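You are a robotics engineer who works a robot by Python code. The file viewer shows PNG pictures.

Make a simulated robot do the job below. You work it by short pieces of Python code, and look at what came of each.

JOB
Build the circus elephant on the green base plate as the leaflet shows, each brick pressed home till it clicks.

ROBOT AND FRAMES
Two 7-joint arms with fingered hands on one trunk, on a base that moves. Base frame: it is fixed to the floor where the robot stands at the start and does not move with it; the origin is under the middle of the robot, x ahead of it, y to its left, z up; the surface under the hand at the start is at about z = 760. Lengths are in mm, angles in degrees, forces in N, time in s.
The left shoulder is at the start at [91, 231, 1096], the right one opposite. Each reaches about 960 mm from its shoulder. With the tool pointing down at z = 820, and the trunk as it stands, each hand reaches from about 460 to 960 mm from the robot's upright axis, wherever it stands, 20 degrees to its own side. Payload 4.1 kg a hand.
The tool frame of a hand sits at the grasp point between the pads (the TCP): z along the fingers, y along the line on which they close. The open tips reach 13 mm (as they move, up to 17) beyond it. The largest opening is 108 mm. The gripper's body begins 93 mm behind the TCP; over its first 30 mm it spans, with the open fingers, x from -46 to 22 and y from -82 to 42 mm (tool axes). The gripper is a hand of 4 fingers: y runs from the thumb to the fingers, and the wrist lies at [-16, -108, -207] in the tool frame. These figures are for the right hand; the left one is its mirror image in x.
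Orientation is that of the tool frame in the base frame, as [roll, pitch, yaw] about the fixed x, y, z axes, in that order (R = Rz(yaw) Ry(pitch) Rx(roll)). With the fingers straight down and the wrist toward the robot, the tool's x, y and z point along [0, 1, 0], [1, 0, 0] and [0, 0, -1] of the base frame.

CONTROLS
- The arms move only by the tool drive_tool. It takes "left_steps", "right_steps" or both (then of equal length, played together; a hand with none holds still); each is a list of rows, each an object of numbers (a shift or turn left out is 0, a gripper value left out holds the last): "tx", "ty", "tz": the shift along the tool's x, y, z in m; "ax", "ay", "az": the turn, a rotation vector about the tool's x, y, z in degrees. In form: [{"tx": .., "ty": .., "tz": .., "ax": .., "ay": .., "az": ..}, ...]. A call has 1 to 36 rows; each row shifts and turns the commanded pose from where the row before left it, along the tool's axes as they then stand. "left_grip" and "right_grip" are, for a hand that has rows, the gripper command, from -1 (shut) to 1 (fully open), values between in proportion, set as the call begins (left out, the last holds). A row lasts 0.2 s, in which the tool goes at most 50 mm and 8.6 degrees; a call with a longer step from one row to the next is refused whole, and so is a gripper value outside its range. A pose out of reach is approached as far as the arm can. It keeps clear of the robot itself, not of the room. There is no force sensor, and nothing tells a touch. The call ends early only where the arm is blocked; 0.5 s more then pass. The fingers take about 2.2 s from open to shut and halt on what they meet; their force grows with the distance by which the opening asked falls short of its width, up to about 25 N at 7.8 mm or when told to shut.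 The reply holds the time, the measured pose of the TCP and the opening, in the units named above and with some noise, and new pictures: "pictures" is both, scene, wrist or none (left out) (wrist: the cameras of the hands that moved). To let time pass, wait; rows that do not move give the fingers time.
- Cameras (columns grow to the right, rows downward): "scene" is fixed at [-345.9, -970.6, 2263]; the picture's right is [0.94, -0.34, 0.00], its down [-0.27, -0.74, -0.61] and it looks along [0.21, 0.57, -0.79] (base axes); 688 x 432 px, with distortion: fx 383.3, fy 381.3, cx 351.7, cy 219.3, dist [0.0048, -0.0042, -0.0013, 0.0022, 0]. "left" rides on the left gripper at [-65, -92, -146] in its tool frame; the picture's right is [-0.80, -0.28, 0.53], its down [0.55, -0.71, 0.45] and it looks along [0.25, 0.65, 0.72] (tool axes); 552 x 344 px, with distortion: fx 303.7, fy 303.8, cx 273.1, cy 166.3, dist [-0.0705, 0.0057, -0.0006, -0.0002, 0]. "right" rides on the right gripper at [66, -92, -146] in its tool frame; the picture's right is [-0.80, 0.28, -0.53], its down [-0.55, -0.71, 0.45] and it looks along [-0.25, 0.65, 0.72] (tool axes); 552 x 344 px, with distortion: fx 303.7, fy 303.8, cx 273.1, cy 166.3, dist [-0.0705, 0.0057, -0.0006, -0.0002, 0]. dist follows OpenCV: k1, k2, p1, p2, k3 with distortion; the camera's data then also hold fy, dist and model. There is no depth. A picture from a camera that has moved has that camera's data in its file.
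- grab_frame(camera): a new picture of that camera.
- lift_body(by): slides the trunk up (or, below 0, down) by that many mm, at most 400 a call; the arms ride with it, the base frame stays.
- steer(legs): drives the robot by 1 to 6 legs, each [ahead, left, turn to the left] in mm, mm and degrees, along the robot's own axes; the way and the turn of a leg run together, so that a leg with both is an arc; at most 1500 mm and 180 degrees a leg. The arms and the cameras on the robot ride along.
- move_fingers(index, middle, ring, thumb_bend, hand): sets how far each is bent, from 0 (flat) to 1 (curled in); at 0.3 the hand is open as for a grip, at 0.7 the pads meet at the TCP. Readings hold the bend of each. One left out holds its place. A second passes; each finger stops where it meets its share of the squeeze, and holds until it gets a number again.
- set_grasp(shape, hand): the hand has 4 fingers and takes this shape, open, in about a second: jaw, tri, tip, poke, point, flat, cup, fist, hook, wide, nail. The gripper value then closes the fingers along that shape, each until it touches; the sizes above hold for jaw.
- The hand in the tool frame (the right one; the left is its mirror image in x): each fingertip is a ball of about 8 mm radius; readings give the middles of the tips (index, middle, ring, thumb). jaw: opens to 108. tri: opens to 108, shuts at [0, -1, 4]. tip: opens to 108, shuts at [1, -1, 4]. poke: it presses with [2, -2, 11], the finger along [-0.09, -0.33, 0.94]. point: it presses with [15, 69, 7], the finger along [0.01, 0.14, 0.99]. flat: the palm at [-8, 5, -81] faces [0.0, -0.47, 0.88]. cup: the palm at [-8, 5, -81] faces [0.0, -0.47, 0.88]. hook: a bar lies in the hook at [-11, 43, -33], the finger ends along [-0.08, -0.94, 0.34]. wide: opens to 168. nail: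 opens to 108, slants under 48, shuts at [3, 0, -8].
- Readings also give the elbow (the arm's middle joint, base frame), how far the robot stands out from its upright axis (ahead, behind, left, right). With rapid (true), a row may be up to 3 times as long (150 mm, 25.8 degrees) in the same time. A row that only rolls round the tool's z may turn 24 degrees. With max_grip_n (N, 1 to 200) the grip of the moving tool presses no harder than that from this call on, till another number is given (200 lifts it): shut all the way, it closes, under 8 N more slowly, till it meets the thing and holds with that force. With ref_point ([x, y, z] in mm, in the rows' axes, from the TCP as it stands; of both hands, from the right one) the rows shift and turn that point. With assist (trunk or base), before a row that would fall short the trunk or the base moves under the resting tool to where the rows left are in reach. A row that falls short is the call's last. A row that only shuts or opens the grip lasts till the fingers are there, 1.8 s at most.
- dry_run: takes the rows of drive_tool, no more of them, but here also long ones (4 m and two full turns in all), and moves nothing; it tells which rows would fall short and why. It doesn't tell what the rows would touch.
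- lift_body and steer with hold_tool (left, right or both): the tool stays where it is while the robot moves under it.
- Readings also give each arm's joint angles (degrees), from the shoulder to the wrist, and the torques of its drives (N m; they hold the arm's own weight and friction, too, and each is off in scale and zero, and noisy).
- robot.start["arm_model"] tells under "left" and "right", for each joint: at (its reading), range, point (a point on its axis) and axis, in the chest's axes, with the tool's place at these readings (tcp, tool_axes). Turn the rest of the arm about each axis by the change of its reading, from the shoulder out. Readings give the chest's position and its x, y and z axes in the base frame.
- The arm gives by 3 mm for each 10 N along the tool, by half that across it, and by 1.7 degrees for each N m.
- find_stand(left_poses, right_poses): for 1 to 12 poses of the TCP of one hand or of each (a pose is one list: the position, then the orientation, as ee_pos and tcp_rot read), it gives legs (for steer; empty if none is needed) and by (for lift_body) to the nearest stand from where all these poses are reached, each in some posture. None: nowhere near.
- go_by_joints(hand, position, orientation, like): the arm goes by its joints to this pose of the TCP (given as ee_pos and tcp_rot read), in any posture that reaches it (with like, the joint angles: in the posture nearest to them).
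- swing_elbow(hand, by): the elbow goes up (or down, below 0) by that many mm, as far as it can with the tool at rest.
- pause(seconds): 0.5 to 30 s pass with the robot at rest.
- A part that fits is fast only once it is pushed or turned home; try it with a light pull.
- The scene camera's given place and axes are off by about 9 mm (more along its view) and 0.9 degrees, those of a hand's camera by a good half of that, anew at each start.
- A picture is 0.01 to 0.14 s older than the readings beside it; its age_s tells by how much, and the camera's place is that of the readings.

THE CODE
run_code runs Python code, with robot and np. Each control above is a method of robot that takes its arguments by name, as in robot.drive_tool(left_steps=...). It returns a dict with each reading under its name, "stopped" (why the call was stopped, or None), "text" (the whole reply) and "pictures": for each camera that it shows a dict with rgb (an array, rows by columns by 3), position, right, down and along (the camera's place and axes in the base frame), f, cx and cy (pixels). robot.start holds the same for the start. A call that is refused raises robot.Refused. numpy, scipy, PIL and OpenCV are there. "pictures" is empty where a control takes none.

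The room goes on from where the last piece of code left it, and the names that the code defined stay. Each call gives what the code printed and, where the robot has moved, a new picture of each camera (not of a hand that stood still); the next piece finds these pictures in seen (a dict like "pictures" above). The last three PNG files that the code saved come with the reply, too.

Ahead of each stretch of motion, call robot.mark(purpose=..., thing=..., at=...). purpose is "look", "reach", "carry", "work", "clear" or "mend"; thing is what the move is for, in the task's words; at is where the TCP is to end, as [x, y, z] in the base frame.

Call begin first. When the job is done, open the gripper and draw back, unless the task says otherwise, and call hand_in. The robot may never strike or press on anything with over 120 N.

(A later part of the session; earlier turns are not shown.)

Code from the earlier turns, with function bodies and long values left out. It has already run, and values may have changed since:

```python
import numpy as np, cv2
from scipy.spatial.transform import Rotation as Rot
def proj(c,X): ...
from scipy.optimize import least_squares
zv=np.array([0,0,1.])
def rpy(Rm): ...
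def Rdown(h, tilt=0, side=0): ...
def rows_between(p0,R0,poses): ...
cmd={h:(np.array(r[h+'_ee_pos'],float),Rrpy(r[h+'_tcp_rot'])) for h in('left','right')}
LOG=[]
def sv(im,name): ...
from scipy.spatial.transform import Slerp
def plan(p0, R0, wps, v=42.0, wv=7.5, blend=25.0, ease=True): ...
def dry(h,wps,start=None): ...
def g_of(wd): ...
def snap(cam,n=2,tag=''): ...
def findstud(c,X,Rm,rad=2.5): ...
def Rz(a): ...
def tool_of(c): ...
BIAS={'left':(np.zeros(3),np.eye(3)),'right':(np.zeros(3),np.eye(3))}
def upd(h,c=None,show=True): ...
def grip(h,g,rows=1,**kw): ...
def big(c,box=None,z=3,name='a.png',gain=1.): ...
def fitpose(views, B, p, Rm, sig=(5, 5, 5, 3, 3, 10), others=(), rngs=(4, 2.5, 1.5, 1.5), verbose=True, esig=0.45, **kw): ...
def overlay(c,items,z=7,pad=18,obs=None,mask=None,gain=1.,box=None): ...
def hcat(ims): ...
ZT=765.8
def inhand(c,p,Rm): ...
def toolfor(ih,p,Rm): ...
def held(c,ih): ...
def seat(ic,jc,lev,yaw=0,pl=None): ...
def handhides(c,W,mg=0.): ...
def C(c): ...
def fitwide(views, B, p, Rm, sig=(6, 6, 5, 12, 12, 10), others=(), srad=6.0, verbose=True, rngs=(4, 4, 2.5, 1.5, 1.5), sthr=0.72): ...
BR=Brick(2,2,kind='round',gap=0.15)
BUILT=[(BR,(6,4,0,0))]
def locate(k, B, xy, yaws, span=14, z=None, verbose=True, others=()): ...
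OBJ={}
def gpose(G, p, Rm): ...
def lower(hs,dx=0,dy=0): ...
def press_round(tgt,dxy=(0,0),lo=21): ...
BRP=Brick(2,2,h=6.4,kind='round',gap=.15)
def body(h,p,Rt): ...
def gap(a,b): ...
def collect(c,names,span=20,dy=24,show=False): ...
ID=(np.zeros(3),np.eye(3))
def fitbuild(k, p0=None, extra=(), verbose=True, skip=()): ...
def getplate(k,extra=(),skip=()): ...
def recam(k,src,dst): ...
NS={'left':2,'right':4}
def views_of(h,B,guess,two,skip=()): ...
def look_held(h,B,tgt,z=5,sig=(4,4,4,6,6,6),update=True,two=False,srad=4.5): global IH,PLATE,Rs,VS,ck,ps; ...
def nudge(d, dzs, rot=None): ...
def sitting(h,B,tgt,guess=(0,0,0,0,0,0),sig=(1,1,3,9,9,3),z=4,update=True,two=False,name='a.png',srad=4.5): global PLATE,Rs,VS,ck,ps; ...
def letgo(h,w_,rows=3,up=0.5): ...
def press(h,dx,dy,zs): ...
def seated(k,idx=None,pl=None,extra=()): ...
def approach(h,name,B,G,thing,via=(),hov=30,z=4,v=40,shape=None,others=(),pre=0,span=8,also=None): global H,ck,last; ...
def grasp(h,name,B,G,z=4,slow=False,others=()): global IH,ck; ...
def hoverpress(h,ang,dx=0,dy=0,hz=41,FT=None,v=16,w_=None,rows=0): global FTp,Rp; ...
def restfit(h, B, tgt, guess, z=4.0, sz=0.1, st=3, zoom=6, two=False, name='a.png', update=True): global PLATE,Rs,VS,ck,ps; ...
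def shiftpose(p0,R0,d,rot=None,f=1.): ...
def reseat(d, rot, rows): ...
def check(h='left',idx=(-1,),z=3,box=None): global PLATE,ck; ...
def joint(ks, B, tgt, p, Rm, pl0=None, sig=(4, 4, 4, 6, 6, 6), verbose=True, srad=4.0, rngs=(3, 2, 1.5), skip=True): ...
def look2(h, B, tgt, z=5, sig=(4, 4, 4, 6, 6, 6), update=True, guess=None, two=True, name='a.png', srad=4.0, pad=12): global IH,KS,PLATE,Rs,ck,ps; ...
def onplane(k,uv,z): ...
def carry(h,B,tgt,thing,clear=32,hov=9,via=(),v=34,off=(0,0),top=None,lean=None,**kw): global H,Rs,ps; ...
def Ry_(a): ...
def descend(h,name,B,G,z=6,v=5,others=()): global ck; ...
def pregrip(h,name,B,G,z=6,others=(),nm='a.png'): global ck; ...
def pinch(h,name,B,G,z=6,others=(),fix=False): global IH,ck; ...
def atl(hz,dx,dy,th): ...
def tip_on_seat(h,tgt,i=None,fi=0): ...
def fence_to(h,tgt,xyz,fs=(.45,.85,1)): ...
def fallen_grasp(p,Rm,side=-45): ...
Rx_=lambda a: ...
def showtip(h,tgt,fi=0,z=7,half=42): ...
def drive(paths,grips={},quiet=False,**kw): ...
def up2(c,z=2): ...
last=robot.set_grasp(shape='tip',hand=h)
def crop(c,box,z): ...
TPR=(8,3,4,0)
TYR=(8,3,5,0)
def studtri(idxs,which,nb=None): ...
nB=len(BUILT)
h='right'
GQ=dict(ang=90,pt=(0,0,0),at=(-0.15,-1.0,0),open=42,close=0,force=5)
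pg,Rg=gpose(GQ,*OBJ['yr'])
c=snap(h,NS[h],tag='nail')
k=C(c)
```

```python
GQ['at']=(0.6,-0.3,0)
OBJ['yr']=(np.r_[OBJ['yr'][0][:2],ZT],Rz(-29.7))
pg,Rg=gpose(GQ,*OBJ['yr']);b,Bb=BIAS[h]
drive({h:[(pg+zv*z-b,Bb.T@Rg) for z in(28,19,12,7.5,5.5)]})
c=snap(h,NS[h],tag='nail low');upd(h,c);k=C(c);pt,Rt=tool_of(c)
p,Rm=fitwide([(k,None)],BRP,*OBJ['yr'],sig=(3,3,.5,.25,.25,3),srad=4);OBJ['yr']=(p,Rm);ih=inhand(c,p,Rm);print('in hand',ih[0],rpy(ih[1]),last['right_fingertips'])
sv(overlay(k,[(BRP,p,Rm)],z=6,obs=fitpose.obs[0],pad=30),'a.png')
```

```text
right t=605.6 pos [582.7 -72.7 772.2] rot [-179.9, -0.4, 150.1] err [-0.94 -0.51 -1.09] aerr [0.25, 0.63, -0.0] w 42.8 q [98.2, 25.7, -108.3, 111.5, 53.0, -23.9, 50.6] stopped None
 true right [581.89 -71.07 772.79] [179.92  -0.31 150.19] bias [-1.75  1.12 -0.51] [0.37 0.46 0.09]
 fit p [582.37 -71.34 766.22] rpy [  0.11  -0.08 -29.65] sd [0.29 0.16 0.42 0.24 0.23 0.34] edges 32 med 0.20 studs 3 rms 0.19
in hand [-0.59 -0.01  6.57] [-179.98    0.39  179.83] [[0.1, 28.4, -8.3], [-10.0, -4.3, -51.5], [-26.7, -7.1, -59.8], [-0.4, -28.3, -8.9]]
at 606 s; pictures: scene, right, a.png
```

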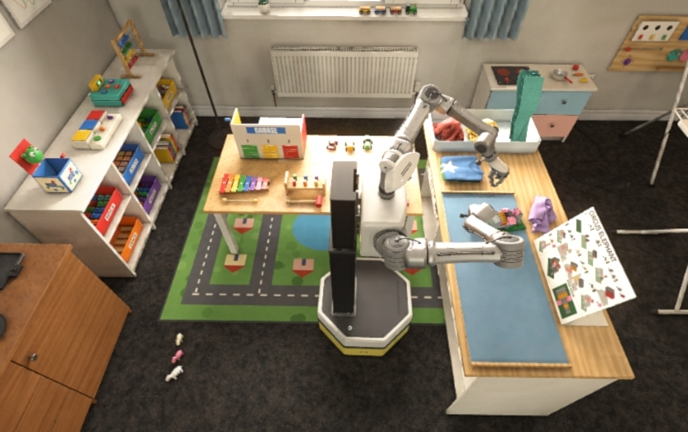

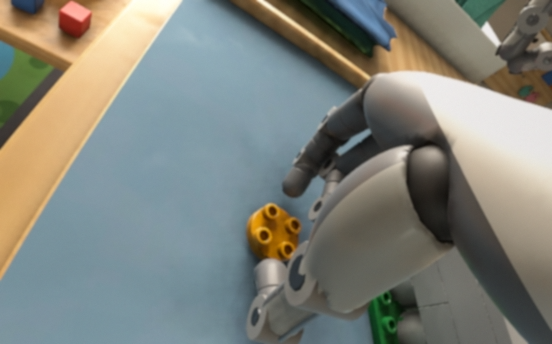

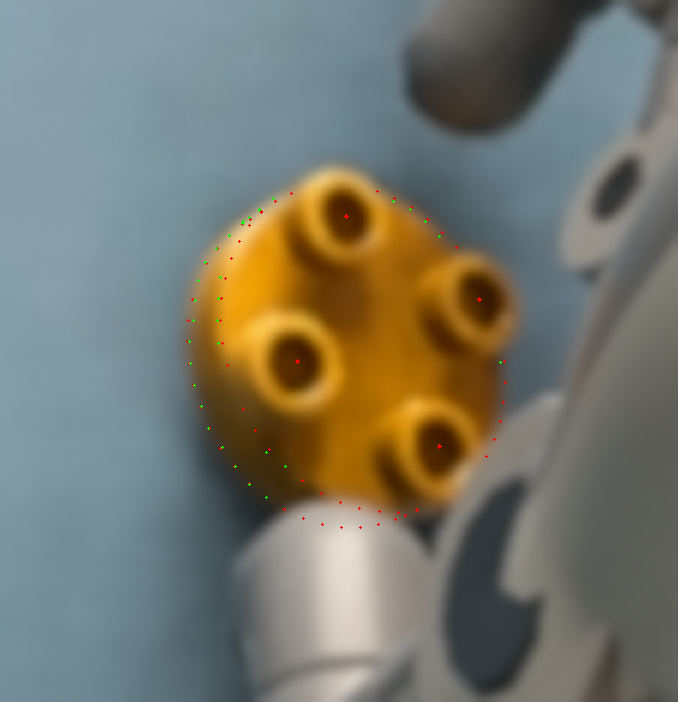

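```python
p0,R0=cmd[h];sh=R0@np.array([-1.0,0,0])
drive({h:[(p0+sh+zv*z,R0) for z in(-2,-4.3,-6.3,-7.6)]})
c=snap(h,NS[h],tag='nail down');k=C(c);p,Rm=fitwide([(k,None)],BRP,*OBJ['yr'],sig=(3,3,1,.25,.25,3),srad=4);ih=inhand(c,p,Rm);print('in hand',ih[0],rpy(ih[1]),last['right_fingertips'])
if abs(ih[0][0]-0.4)<1.2 and ih[0][2]<2.6:
    r=grip(h,-1,max_grip_n=5)
    c=snap(h,NS[h],tag='nail shut');k=C(c);pt,Rt=tool_of(c)
    p,Rm=locate(k,BRP,p+Rt[:,1]*2.5,-29.7+np.arange(-14,14.1,2),span=6,z=ZT+.7)
    p,Rm=fitwide([(k,None)],BRP,p,Rm,sig=(4,4,1.5,5,5,8),srad=4);IH=inhand(c,p,Rm);print('in hand',IH[0],rpy(IH[1]))
sv(overlay(k,[(BRP,p,Rm)],z=7,obs=fitpose.obs[0],pad=25),'a.png')
```

```text
right t=607.0 pos [584.4 -72.5 766.9] rot [179.9, -0.3, 150.3] err [-0.11  0.19  1.2 ] aerr [0.38, 0.45, 0.2] w 42.7 q [97.5, 25.5, -108.3, 111.1, 52.4, -23.8, 50.4] stopped None
 fit p [583.4  -71.73 766.14] rpy [  0.16  -0.13 -29.52] sd [0.32 0.15 0.43 0.23 0.23 0.29] edges 34 med 0.17 studs 4 rms 0.05
in hand [ 0.26 -1.16  1.01] [179.91   0.35 179.9 ] [[1.1, 28.8, -8.1], [-10.0, -4.3, -51.5], [-26.7, -7.1, -59.8], [-0.7, -30.5, -9.3]]
 grip right 607.7 w 35.0 [[1.1, 27.3, -8.0], [-10.0, -4.3, -51.5], [-26.7, -7.1, -59.8], [0.5, -22.4, -9.2]] None
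 coarse 0.53 586.1362894568604 -67.05648173488893 -29.7
 fit p [585.86 -67.28 766.82] rpy [  0.06  -0.09 -30.62] sd [0.36 0.2  0.49 0.19 0.19 0.33] edges 28 med 0.25 studs 3 rms 0.11
 fit p [586.05 -67.29 766.84] rpy [  0.51  -1.12 -30.81] sd [0.55 0.34 0.73 0.91 0.6  0.34] edges 27 med 0.18 studs 3 rms 0.05
in hand [1.17 3.4  0.93] [-179.75    1.29 -178.82]
at 608 s; pictures: scene, right, a.png
```

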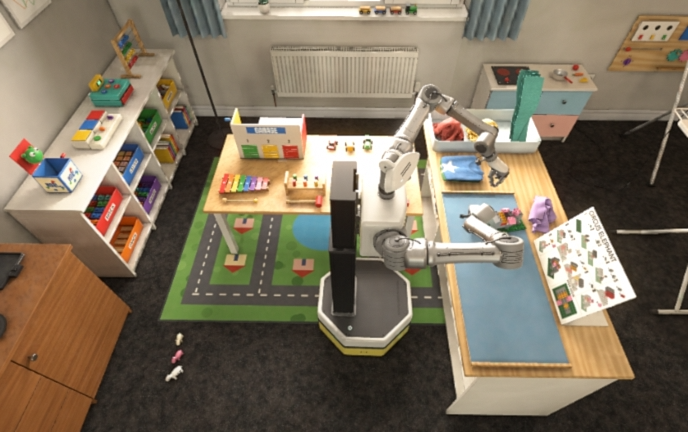

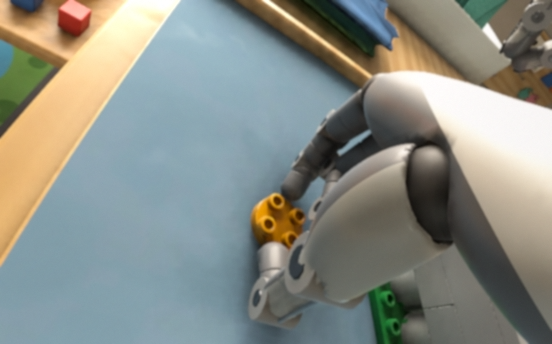

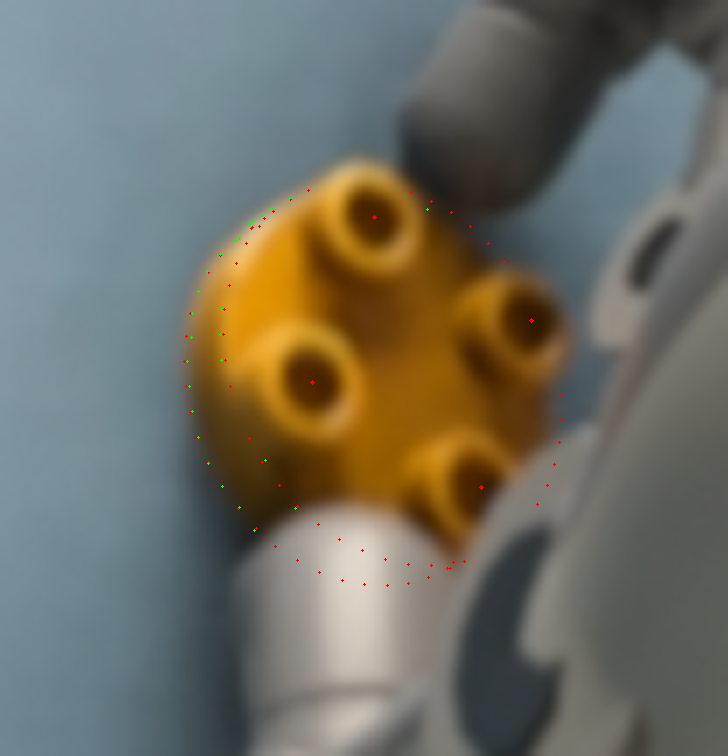

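```python
ps,Rs=seat(*TYR);H='right'
robot.mark(purpose='carry',thing='yellow round plate (hat top)',at=toolfor(IH,ps,Rs)[0].tolist())
p0,R0=cmd[h]
drive({h:[(p0+zv*z,R0) for z in(3,8,15,15)]})
c=snap(h,NS[h],tag='nail up');pt,Rt=tool_of(c);print(pt,last['right_fingertips'],last['right_width']);k=C(c)
p,Rm=fitwide([(k,None)],BRP,*held(c,(IH[0]+[0,0,2],IH[1])),sig=(4,4,4,12,12,10),srad=5)
ft=np.array(last[h+'_fingertips']);print('tips on brick',((ft@Rt.T+pt-p)@Rm).round(1).tolist());ih=inhand(c,p,Rm);print(ih[0],rpy(ih[1]))
sv(overlay(k,[(BRP,p,Rm)],z=7,obs=fitpose.obs[0],pad=25),'b.png')
```

```text
right t=609.3 pos [582.3 -72.6 777. ] rot [-179.7, -0.2, 150.2] err [-2.21  0.09 -3.7 ] aerr [-0.02, 0.56, 0.1] w 23.5 q [99.4, 25.9, -108.3, 112.0, 54.3, -23.8, 50.2] stopped None
[582.84 -71.72 778.64] [[0.9, 23.0, -7.3], [-9.9, -3.4, -60.0], [-27.3, -5.2, -67.0], [1.0, -17.3, -9.4]] 23.5
 fit p [585.43 -66.28 772.19] rpy [ -1.64  -4.68 -31.61] sd [0.63 0.4  0.88 1.01 0.64 0.36] edges 26 med 0.15 studs 3 rms 0.05
tips on brick [[0.1, 16.6, 14.2], [16.1, -10.7, 65.1], [34.1, -12.1, 70.5], [1.5, -23.7, 15.2]]
[0.44 6.03 6.43] [ 178.58    4.78 -178.14]
at 609 s; pictures: scene, right, b.png
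```

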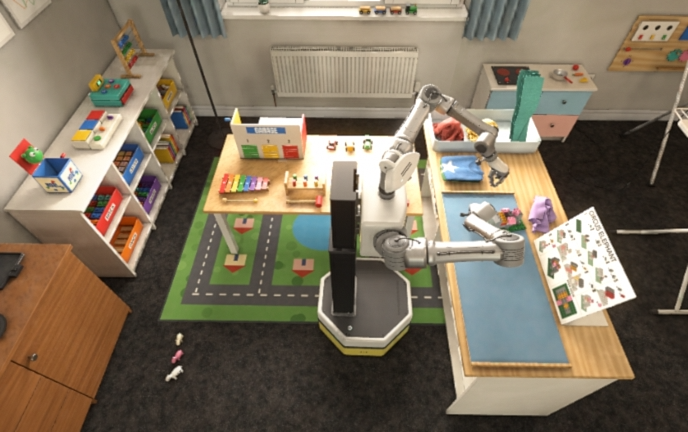

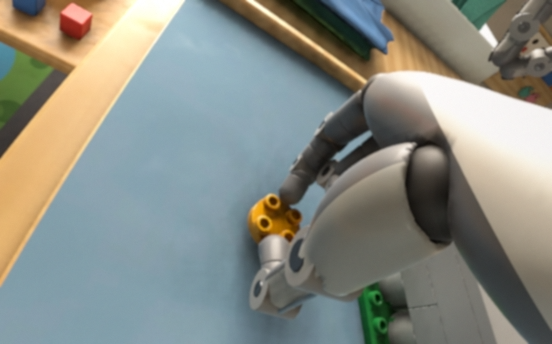

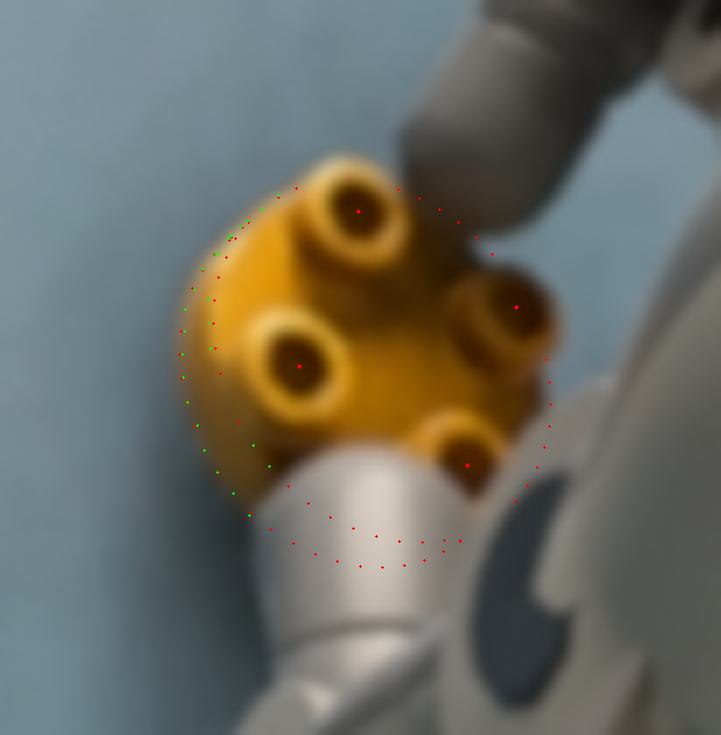

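```python
IH=(np.array([1.2,3.8,4.1]),ih[1]);BIAS[h]=(np.array([-0.5,0.3,-2.2]),BIAS[h][1])
PLATE=fitbuild(C(snap('left',2,tag='pl')),verbose=True)
ps,Rs=seat(*TYR);pt,Rt=toolfor(IH,ps+zv*12,Rs);p0,R0=cmd[h];b,Bb=BIAS[h]
sl=Slerp([0,1],Rot.from_matrix([R0,Bb.T@Rt]))
wps=[(np.array([598,-81,832.]),sl(.15).as_matrix()),(np.array([650,-108,882.]),sl(.5).as_matrix()),(np.array([738,-135,pt[2]+13]),sl(.9).as_matrix()),(pt+zv*10-b,Bb.T@Rt),(pt-b,Bb.T@Rt)]
pa=plan(p0,R0,wps,v=24,wv=6.5,blend=12)
t=robot.dry_run(right_steps=rows_between(p0,R0,pa))['text'];print(len(pa),t)
if 'every row' in t:
    drive({h:pa})
    d=look2(h,BRP,TYR,z=7,pad=16,sig=(4,4,4,10,10,8),srad=5)
```

```text
plate[left] [ 740.41 -136.28  767.31] [-0.1  -0.25 -7.83] studs 45 rms 0.12
13 every row is in reach
right fingertips at the last pose, as now bent (base frame): [[775.0, -122.0, 893.0], [787.0, -151.0, 944.0], [804.0, -155.0, 950.0], [771.0, -162.0, 894.0]]
right t=612.6 pos [ 772.  -145.8  884.8] rot [179.0, -4.2, 174.1] err [-1.29 -1.06 -3.14] aerr [-0.13, 0.23, 0.07] w 20.6 q [97.1, -0.2, -143.6, 10.8, 20.0, 81.7, 92.9] stopped None
 plate[right] [ 741.65 -134.48  766.29] [-0.1   0.16 -7.21] studs 32 rms 0.21
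 plate[left] [ 740.57 -136.37  767.08] [-0.11 -0.22 -7.82] studs 41 rms 0.12
  joint: sd [0.12 0.16 0.18 0.75 0.95 0.54] studs [2, 0] edges [23, 35] rms 0.05
  off seat [-3.13 -0.66 11.75] turn [-3.7  -5.21  0.81]
  in hand [2.14 4.   4.79] [ 175.03    9.08 -179.79]
  tips on seat [[-1.7, 16.7, 23.4], [-1.3, -20.8, 24.9]] w 20.6 give [-0.2   1.46 -0.79]
at 613 s; pictures: scene, right, a.png
```

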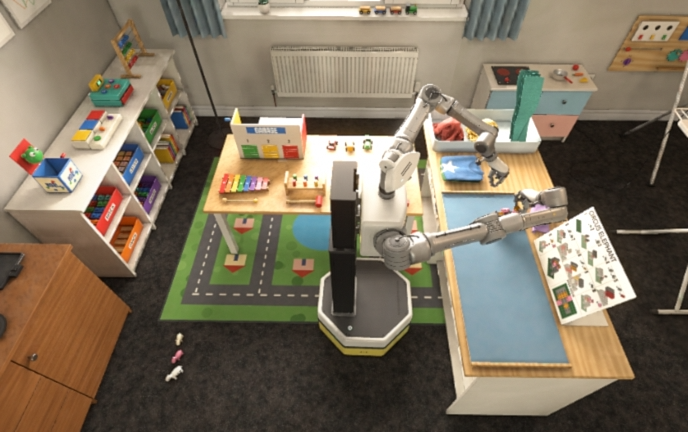

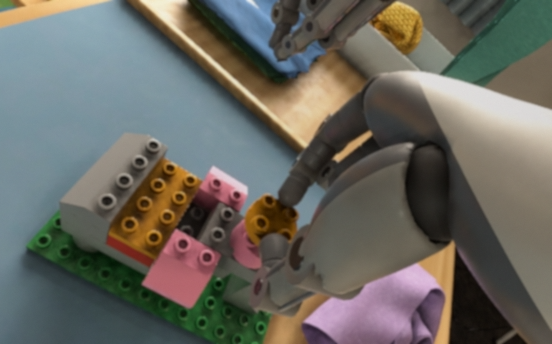

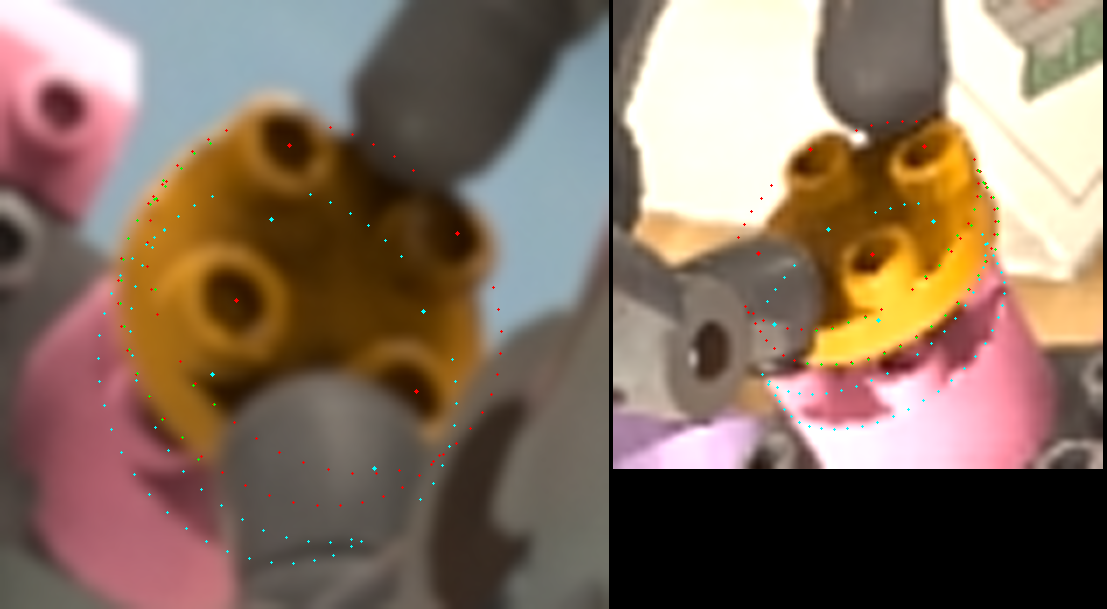

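```python
kR,kL=joint.ks;WR,WL=joint.W;PR_,PL_=joint.P
uR=proj(kR,BRP.studs@WR[1].T+WR[0]);uL=proj(kL,BRP.studs@WL[1].T+WL[0]);print(BRP.studs,uR,uL)
def near(u,ref): return int(np.argmin(np.linalg.norm(u-ref,axis=1)))
def grid(k,c,z=12,r=34,g=1.3):
    x0,y0=int(c[0]-r),int(c[1]-r);im=np.clip(big(k,(x0,y0,x0+2*r,y0+2*r),z,None,g),0,255).astype(np.uint8).copy()
    for x in range((x0//10+1)*10,x0+2*r,10):
        X=int((x-x0+.5)*z);cv2.line(im,(X,0),(X,12),(0,255,255),1);cv2.putText(im,str(x),(X-14,26),0,.45,(0,255,255),1)
    for y in range((y0//10+1)*10,y0+2*r,10):
        Y=int((y-y0+.5)*z);cv2.line(im,(0,Y),(12,Y),(0,255,255),1);cv2.putText(im,str(y),(14,Y+4),0,.45,(0,255,255),1)
    print('origin',x0,y0,'zoom',z);return im
sv(hcat([grid(kR,uR.mean(0),g=1.6),grid(kL,uL.mean(0)+[0,4],g=1.1)]),'a.png')
```

```text
[[-8.  -8.  10.4]
 [-8.   8.  10.4]
 [ 8.  -8.  10.4]
 [ 8.   8.  10.4]] [[261.25 222.37]
 [268.8  200.34]
 [287.06 235.41]
 [292.89 212.87]] [[334.94  22.42]
 [327.52  37.84]
 [318.65  22.84]
 [311.27  37.73]]
origin 243 183 zoom 12
origin 289 0 zoom 12
at 613 s; pictures: a.png
```

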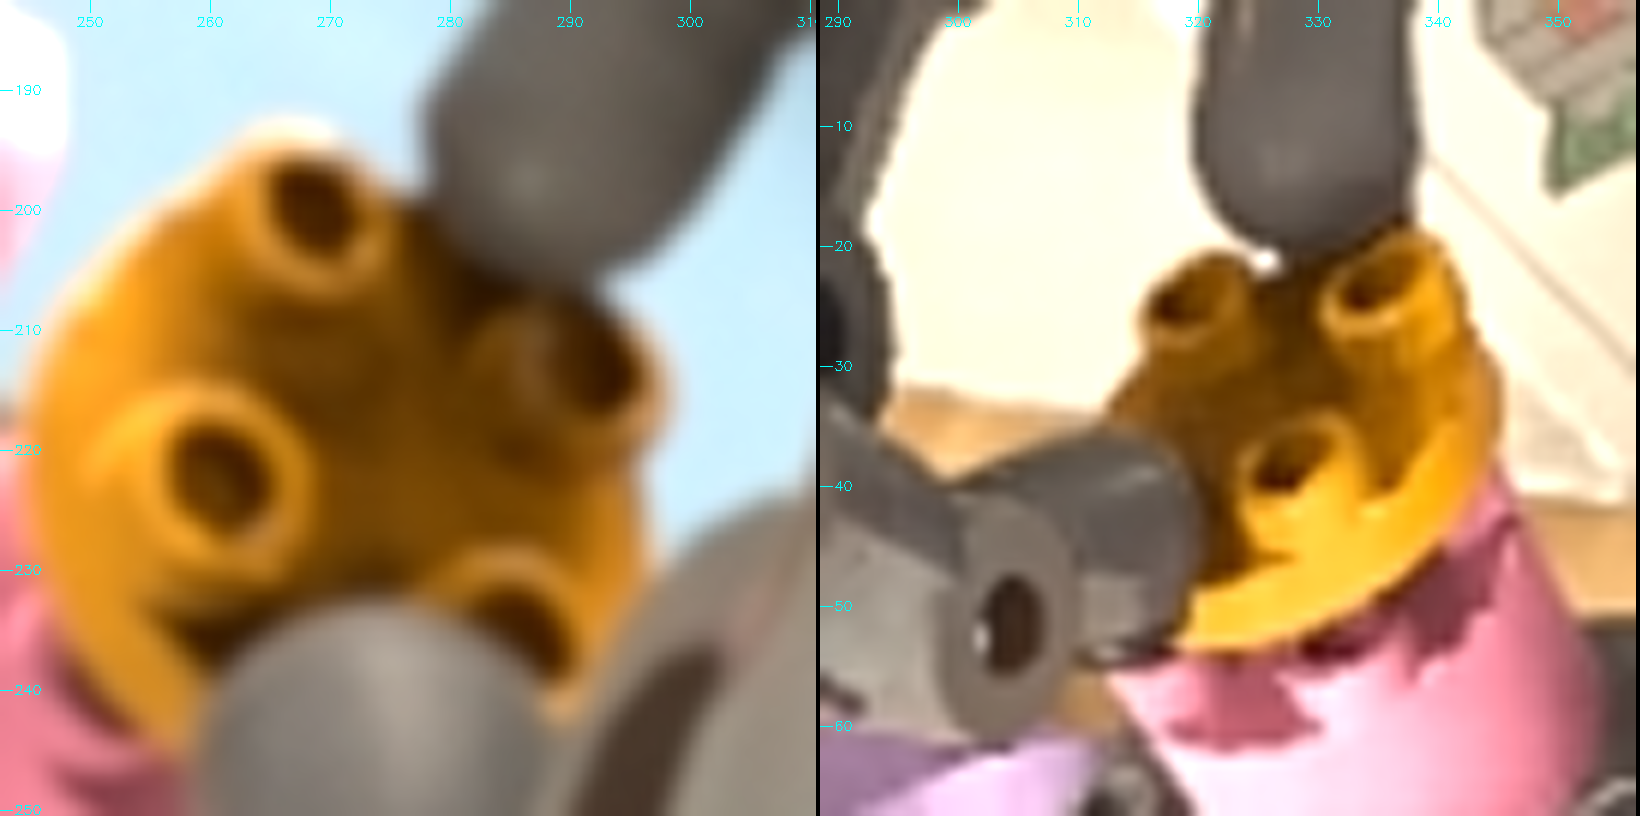

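```python
def manfit(B,tgt,views,x0=np.zeros(6),sig=None):
    def f(x):
        r=[]
        for k,pl,idx,uv,s_ in views:
            sp,sR=seat(*tgt,pl=pl);X=sp+(x[:3]+B.studs[idx]@Rot.from_rotvec(np.radians(x[3:])).as_matrix().T)@sR.T
            r.append(((proj(k,X)-np.array(uv))/np.array(s_)[:,None]).ravel())
        return np.concatenate(r)
    s=least_squares(f,x0);print(s.x.round(2),'sd',np.sqrt(np.diag(np.linalg.inv(s.jac.T@s.jac))).round(2),'res',s.fun.round(1));return s.x
x=manfit(BRP,TYR,[(kR,PR_,[0,1,3,2],[(260.7,222.25),(268.7,199.8),(291.7,213.2),(285.2,236.5)],[.2,.2,.4,.6]),(kL,PL_,[0,2,1],[(335.0,23.4),(319.6,24.3),(327.9,38.3)],[.25,.25,.3])],np.array([-3,0,12,0,0,0.]))
def wpose(x,tgt,pl):
    sp,sR=seat(*tgt,pl=pl);return sp+sR@x[:3],sR@Rot.from_rotvec(np.radians(x[3:])).as_matrix()
ih=inhand(look2.c,*wpose(x,TYR,PR_));print(ih[0],rpy(ih[1]))
sv(hcat([overlay(k,[(BRP,*wpose(x,TYR,P))],z=9,gain=1.3,pad=12) for k,P in((kR,PR_),(kL,PL_))]),'a.png')
print(last['right_fingertips'],last['right_joint angles'],last['right_elbow'])
```

```text
[-3.94 -0.1  10.79 -1.97 -1.43  0.6 ] sd [0.17 0.15 0.12 0.69 0.81 0.39] res [-0.3 -0.2 -0.2  0.4  0.2  0.2  0.4 -0.8  1.  -0.6 -0.5  0.7 -1.1 -0.2]
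[2.86 4.56 5.81] [ 176.83    5.33 -179.35]
[[1.1, 21.6, -6.6], [-10.3, -2.3, -60.6], [-27.4, -5.6, -68.8], [1.7, -15.9, -8.9]] [97.1, -0.2, -143.6, 10.8, 20.0, 81.7, 92.9] [452.8, -298.2, 1074.5]
at 613 s; pictures: a.png
```

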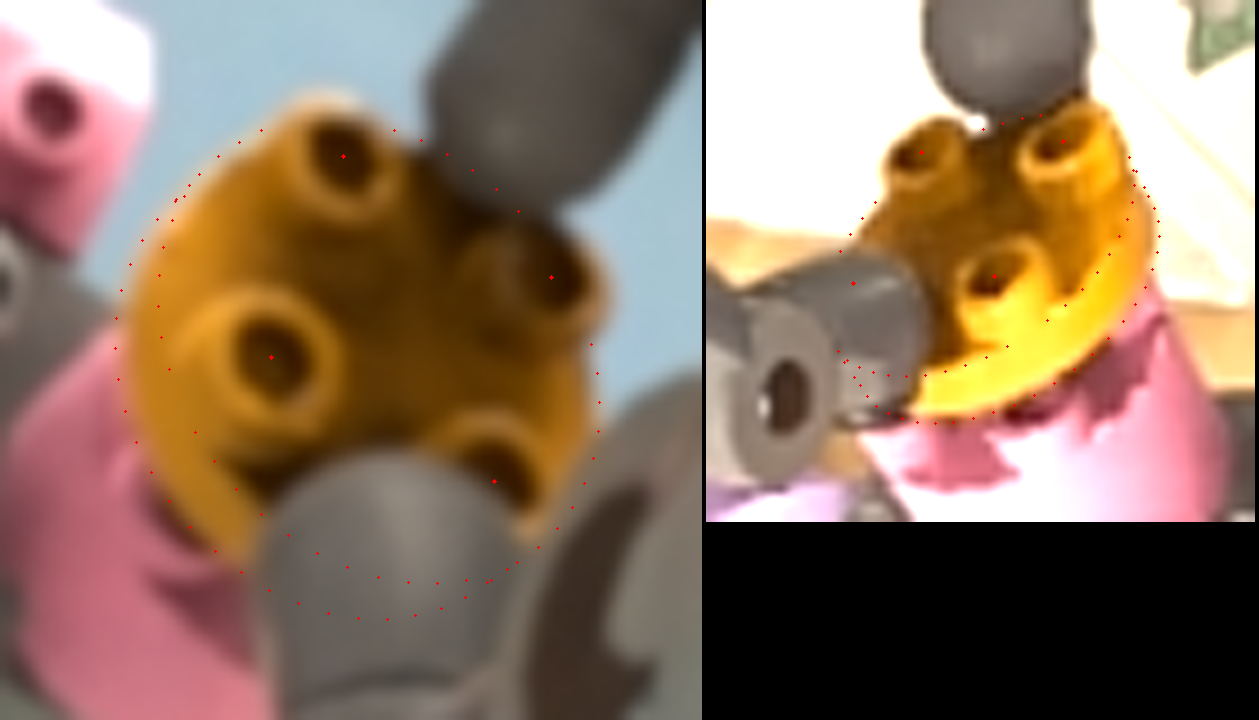

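```python
IH=ih;PLATE=PR_;ps,Rs=seat(*TYR)
p0,R0=cmd[h]
for rot in((-1.5,0,0.5),(-1.5,1.0,0.5),(-1.5,2.0,0.5)):
    pa=[]
    for f,z in[(.5,-1),(1,-3),(1,-5),(1,-8),(1.3,-8)]:
        p,Rm=shiftpose(p0,R0,(-3.94,-0.1),rot,f);pa.append((p+zv*z,Rm))
    print(rot,robot.dry_run(right_steps=rows_between(p0,R0,pa))['text'].split('\n')[0])
print(robot.start['arm_model']['right'] if 0 else [j['range'] for j in robot.start['arm_model']['right']['joints']] if 'joints' in robot.start['arm_model']['right'] else robot.start['arm_model']['right'])
```

```text
(-1.5, 0, 0.5) right hand would fall short: row 5 (row 5: joint 3 at its end (1 is at the shoulder); short by 4.0 mm and 0.0 degrees; another posture of the arm reaches the last pose; with assist the robot looks for a place from which the rows are in reach)
(-1.5, 1.0, 0.5) every row is in reach
(-1.5, 2.0, 0.5) every row is in reach
{'at': [-32.61, 78.88, 74.23, 135.5, 97.39, -93.01, 29.58], 'range': [[-66.0, 170.0], [-23.0, 147.0], [-147.0, 147.0], [2.0, 144.0], [-164.0, 164.0], [-115.0, 115.0], [-172.0, 172.0]], 'point': [[73.2, -159.0, -1.3], [61.4, -231.6, 2.5], [32.0, -341.8, -10.7], [-14.9, -607.4, -20.1], [65.1, -581.8, 51.3], [240.1, -526.1, 196.0], [273.0, -526.6, 151.9]], 'axis': [[0.0009, -0.9535, 0.3015], [-0.8408, 0.1625, 0.5164], [-0.2559, -0.9599, -0.1147], [-0.6795, 0.0942, 0.7276], [0.6645, 0.4995, 0.5559], [0.3959, -0.8662, 0.305], [0.5981, -0.0089, -0.8014]], 'slides': [False, False, False, False, False, False, False], 'tcp': [347.4, -512.3, -11.7], 'tool_axes': [[-0.0002, 0.9999, -0.0113], [1.0, 0.0002, -0.0047], [-0.0047, -0.0113, -0.9999]]}
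at 613 s; pictures: scene
```

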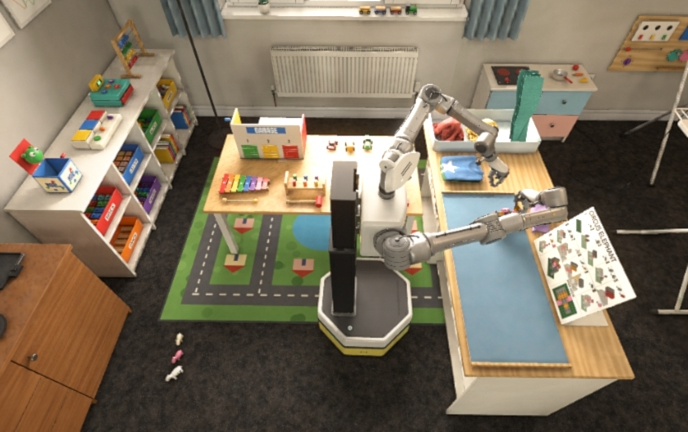

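```python
reseat((-3.94,-0.1),(-1.5,1.2,0.5),[(.4,-0.8),(.85,-2.6),(1,-4),(1,-4.6)])
d=look2(h,BRP,TYR,z=8,pad=12,sig=(3,3,3,4,4,4),srad=3)
kR,kL=joint.ks;WR,WL=joint.W;PR_,PL_=joint.P
uR=proj(kR,BRP.studs@WR[1].T+WR[0]);uL=proj(kL,BRP.studs@WL[1].T+WL[0]);print(uR,uL)
sv(hcat([grid(kR,uR.mean(0),g=1.6),grid(kL,uL.mean(0)+[0,4],g=1.1)]),'b.png')
```

```text
right t=613.9 pos [ 776.6 -145.   879.8] rot [177.4, -3.2, 173.8] err [-0.44  0.28 -3.47] aerr [0.02, 0.45, 0.18] w 20.6 q [98.4, 2.4, -137.7, 17.5, 16.3, 76.7, 91.0] stopped None
 plate[right] [ 740.22 -134.72  766.93] [-0.02  0.26 -7.26] studs 33 rms 0.25
 plate[left] [ 740.29 -136.21  767.38] [-0.12 -0.23 -7.8 ] studs 40 rms 0.14
  joint: sd [0.13 0.17 0.19 0.76 0.96 0.55] studs [2, 0] edges [24, 34] rms 0.05
  off seat [1.29 0.32 5.51] turn [-2.14 -4.23  0.25]
  in hand [2.5  3.86 4.95] [ 175.06    7.17 -179.59]
  tips on seat [[3.0, 17.5, 17.8], [3.1, -20.1, 18.3]] w 20.6 give [-0.29  0.5  -0.96]
[[261.26 222.39]
 [268.83 200.34]
 [286.63 235.87]
 [292.5  213.33]] [[333.25  29.  ]
 [325.64  43.79]
 [317.6   29.26]
 [310.04  43.53]]
origin 243 183 zoom 12
origin 287 6 zoom 12
at 614 s; pictures: scene, right, a.png, b.png
```

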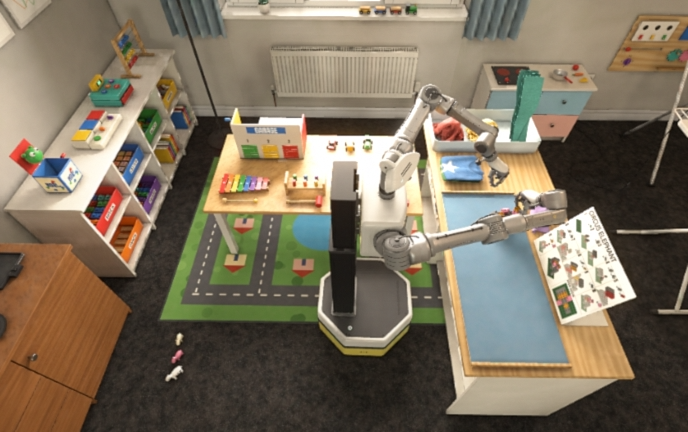

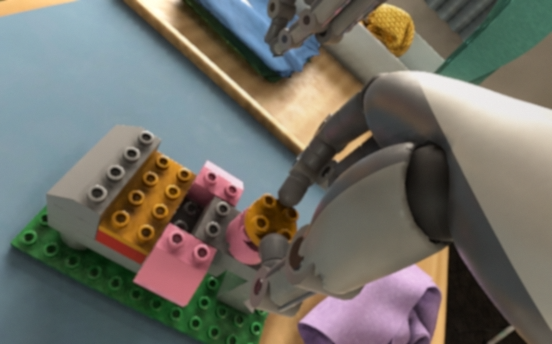

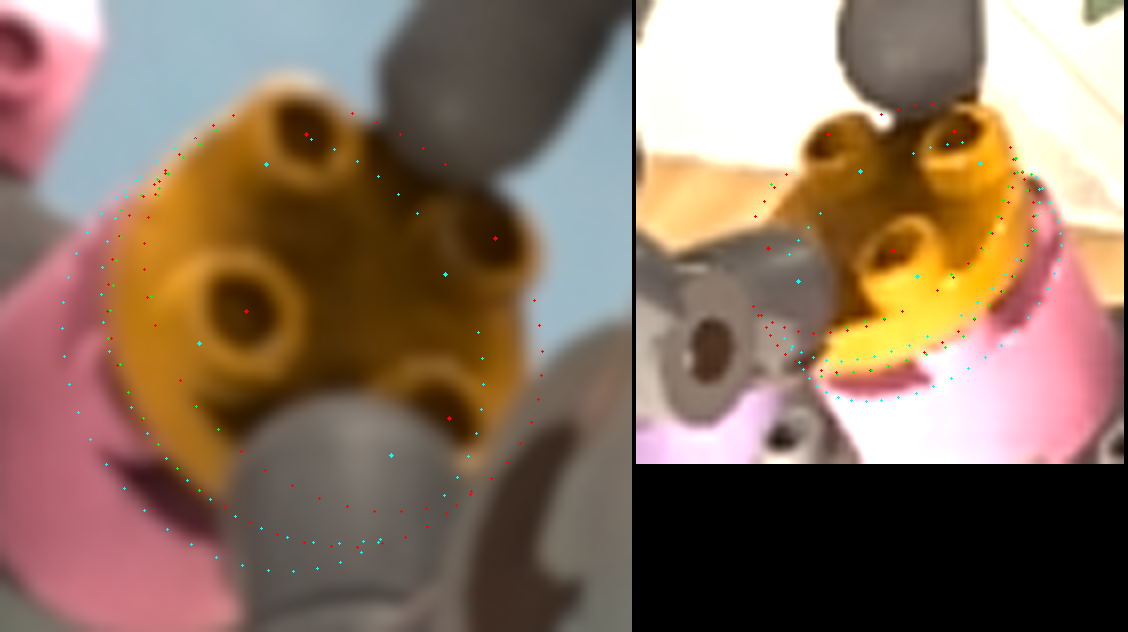

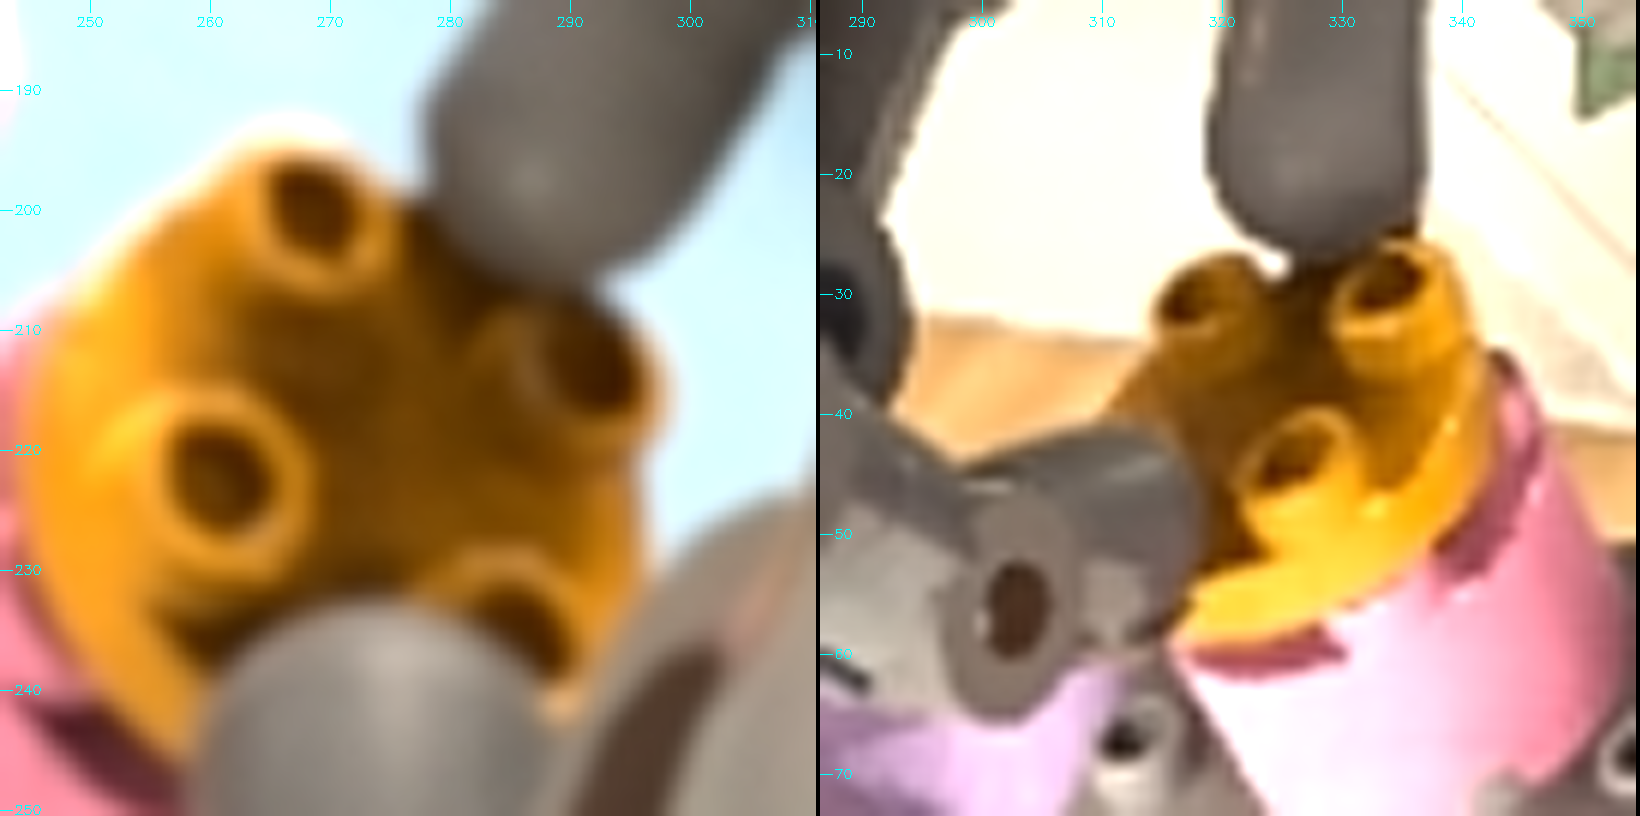

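```python
RV=([0,1,3,2],[(260.8,222.25),(268.6,199.9),(291.8,213.3),(285.2,236.5)],[.2,.2,.4,.6])
x=manfit(BRP,TYR,[(kR,PR_,*RV),(kL,PL_,[0,2,1],[(333.7,29.5),(318.2,30.2),(325.8,43.75)],[.25,.25,.3])],np.array([0,0,5,0,0,0.]))
ih=inhand(look2.c,*wpose(x,TYR,PR_));print(ih[0],rpy(ih[1]))
sv(hcat([overlay(k,[(BRP,*wpose(x,TYR,P)),(BR,*seat(*TPR,pl=P))],z=8,gain=1.3,pad=8) for k,P in((kR,PR_),(kL,PL_))]),'a.png')
```

```text
[ 0.65  0.74  5.01 -0.51 -1.83  0.32] sd [0.17 0.15 0.13 0.69 0.81 0.4 ] res [-0.6  0.2  0.2 -0.1 -0.2  0.2  0.4 -0.5 -0.6 -0.4 -0.   0.1 -0.1  0.2]
[3.1  4.27 5.5 ] [ 176.72    4.78 -179.47]
at 614 s; pictures: a.png
```

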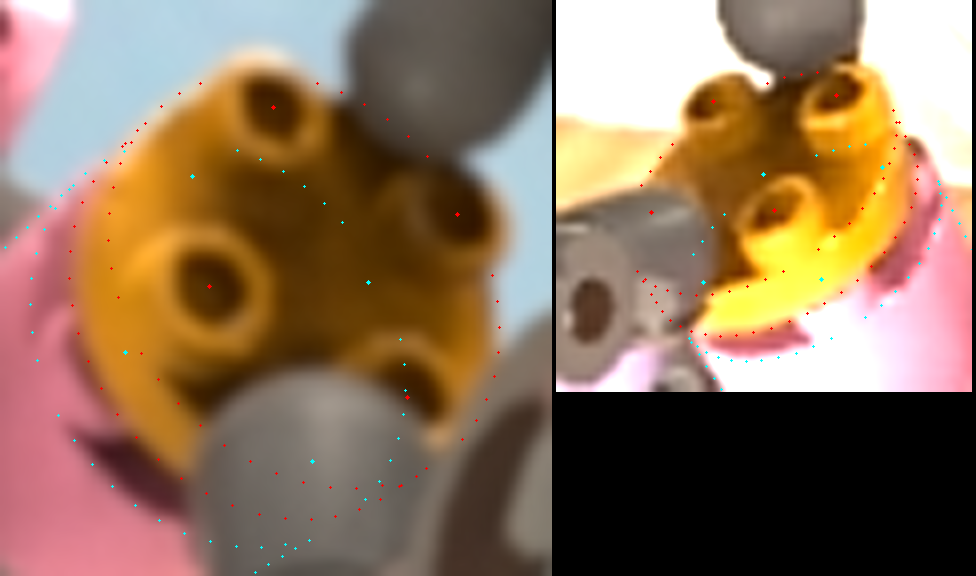

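```python
IH=ih;PLATE=PR_;ps,Rs=seat(*TYR)
reseat((0.75,0.7),None,[(1,0),(1,-1.2),(1,-2.4)])
d=look2(h,BRP,TYR,z=8,pad=12,sig=(3,3,3,3,3,3),srad=3,update=False)
kR,kL=joint.ks;WR,WL=joint.W;PR_,PL_=joint.P
sv(hcat([grid(kR,(277,217),g=1.6),grid(kL,(321,42),g=1.1)]),'b.png')
```

```text
right t=615.0 pos [ 774.  -145.9  877.3] rot [177.4, -3.2, 173.7] err [-2.21 -0.02 -3.58] aerr [0.02, 0.45, 0.08] w 20.7 q [97.7, 2.8, -133.0, 17.3, 11.2, 76.6, 91.9] stopped None
 plate[right] [ 741.35 -135.84  766.61] [-0.1   0.24 -7.27] studs 33 rms 0.19
 plate[left] [ 740.44 -136.19  766.94] [-0.13 -0.22 -7.78] studs 39 rms 0.13
  joint: sd [0.13 0.17 0.17 0.72 0.95 0.48] studs [2, 1] edges [20, 33] rms 0.06
  off seat [ 0.47 -0.53  4.19] turn [-2.15 -4.89 -0.01]
  in hand [2.35 3.78 4.9 ] [ 175.01    7.82 -179.44]
  tips on seat [[2.0, 16.7, 16.5], [2.1, -20.8, 16.9]] w 20.7 give [ 0.91 -1.03  0.78]
origin 243 183 zoom 12
origin 287 8 zoom 12
at 615 s; pictures: scene, a.png, b.png
```

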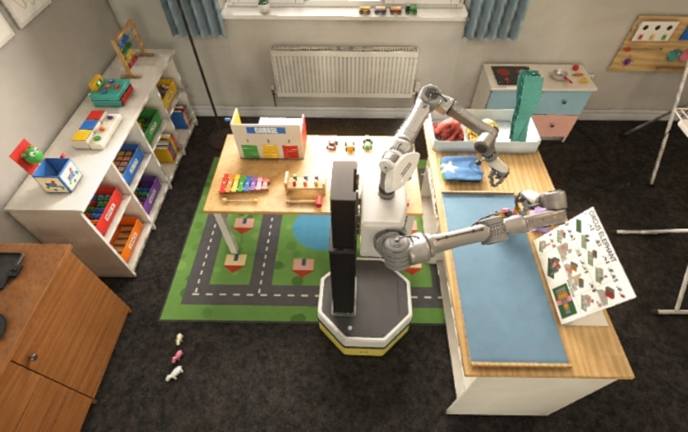

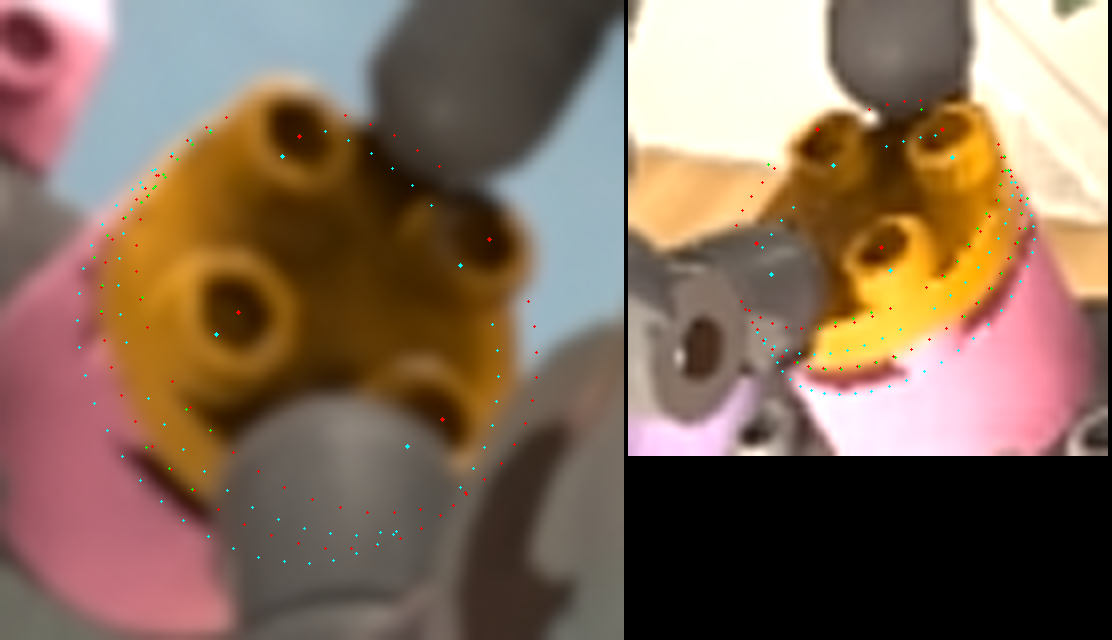

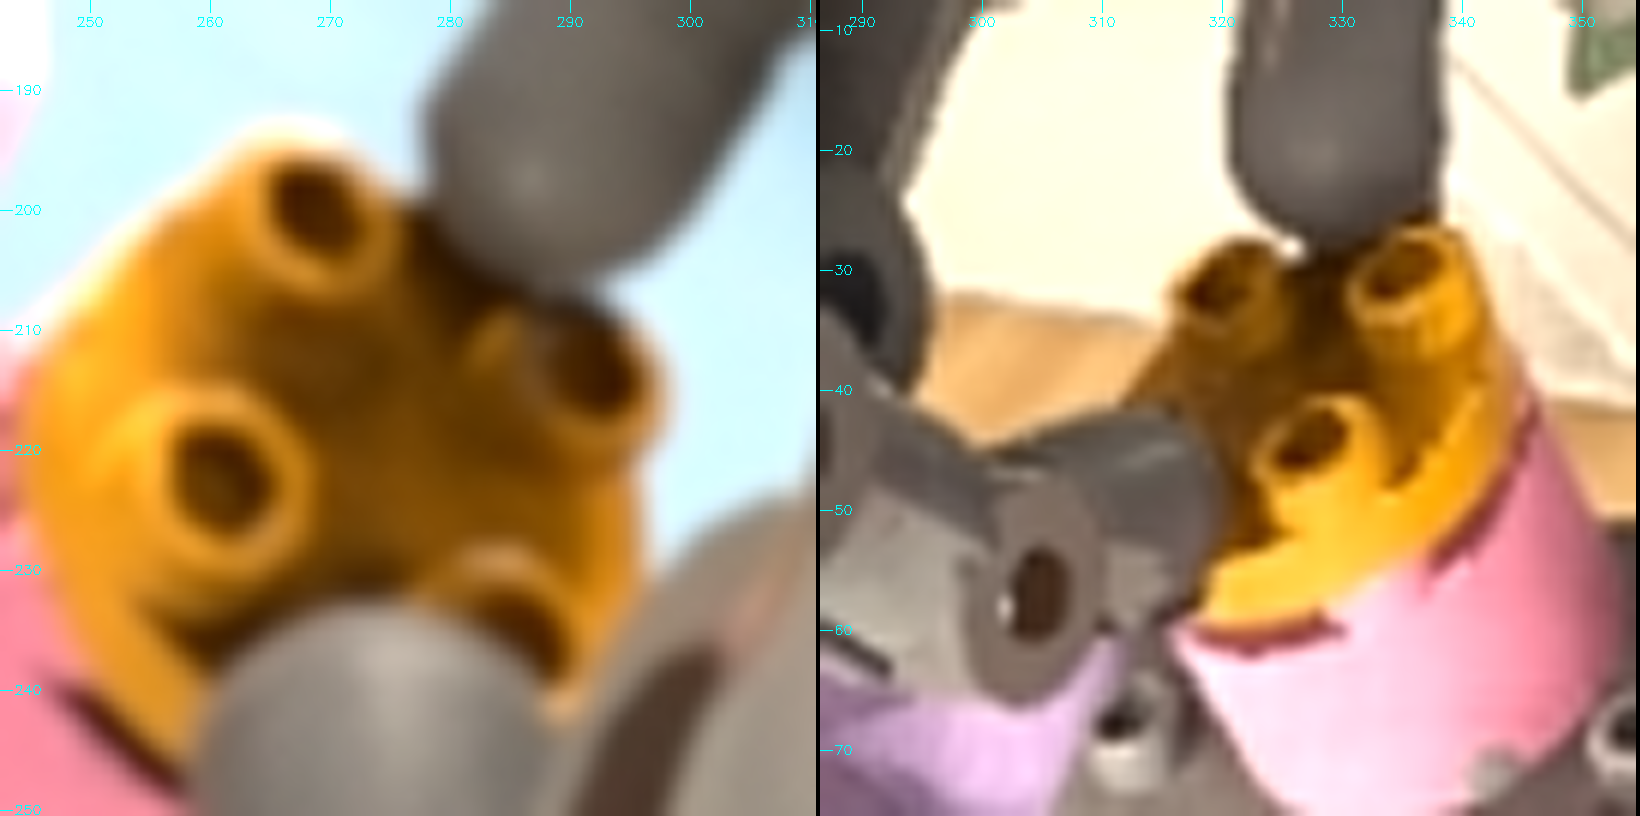

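```python
RV=([0,1,3,2],[(260.9,222.3),(268.8,200.1),(291.9,213.4),(285.2,236.6)],[.2,.2,.4,.6])
x=manfit(BRP,TYR,[(kR,PR_,*RV),(kL,PL_,[0,2,1],[(335.0,30.3),(319.9,31.3),(327.4,44.4)],[.25,.25,.3])],np.array([0,0,4,0,0,0.]))
ih=inhand(look2.c,*wpose(x,TYR,PR_));print(ih[0],rpy(ih[1]))
```

```text
[-0.37  0.09  3.43 -0.25 -0.95  0.28] sd [0.17 0.15 0.13 0.69 0.81 0.4 ] res [-0.2  0.5  0.1 -0.7 -0.6  0.5  0.2 -0.3  0.1 -0.2 -0.5 -0.3 -0.5  0.5]
[3.14 4.37 5.73] [ 176.92    3.87 -179.45]
at 615 s; pictures: none, as the robot has not moved
```

```python
IH=ih;PLATE=PR_;ps,Rs=seat(*TYR);upd(h,look2.c,False)
reseat((-0.25,0.05),None,[(1,-0.8),(1,-1.5)])
p0,R0=cmd[h]
drive({h:[(p0+zv*z,R0) for z in(0,0.3,0.8,1.3,1.5)]},{h:g_of(42)},quiet=True)
print(last['right_fingertips'],last['right_width'])
d=look2(h,BRP,TYR,z=8,pad=14,sig=(3,3,3,3,3,3),srad=3,guess=(0,0,3.3,0,0,0))
```

```text
right t=615.9 pos [ 774.  -145.9  877.2] rot [177.4, -3.2, 173.7] err [-2.45  0.06 -2.18] aerr [0.02, 0.45, 0.08] w 21.0 q [97.8, 3.0, -132.7, 17.7, 11.0, 76.4, 91.8] stopped None
[[0.1, 29.0, -7.5], [-10.0, -3.6, -50.4], [-26.8, -8.3, -59.7], [-1.3, -28.8, -8.6]] 42.6
 plate[right] [ 740.07 -136.21  766.7 ] [-0.14  0.29 -7.2 ] studs 33 rms 0.18
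 plate[left] [ 740.52 -136.3   767.12] [-0.1  -0.22 -7.77] studs 40 rms 0.13
  joint: sd [0.09 0.08 0.08 0.41 0.4  0.25] studs [4, 3] edges [33, 44] rms 0.23
  off seat [-0.39  0.06  3.37] turn [-0.38  0.03  0.52]
  tips on seat [[3.9, 23.8, 17.5], [6.2, -33.9, 15.6]] w 42.6 give [-0.51 -0.44 -0.26]
at 618 s; pictures: scene, right, a.png
```

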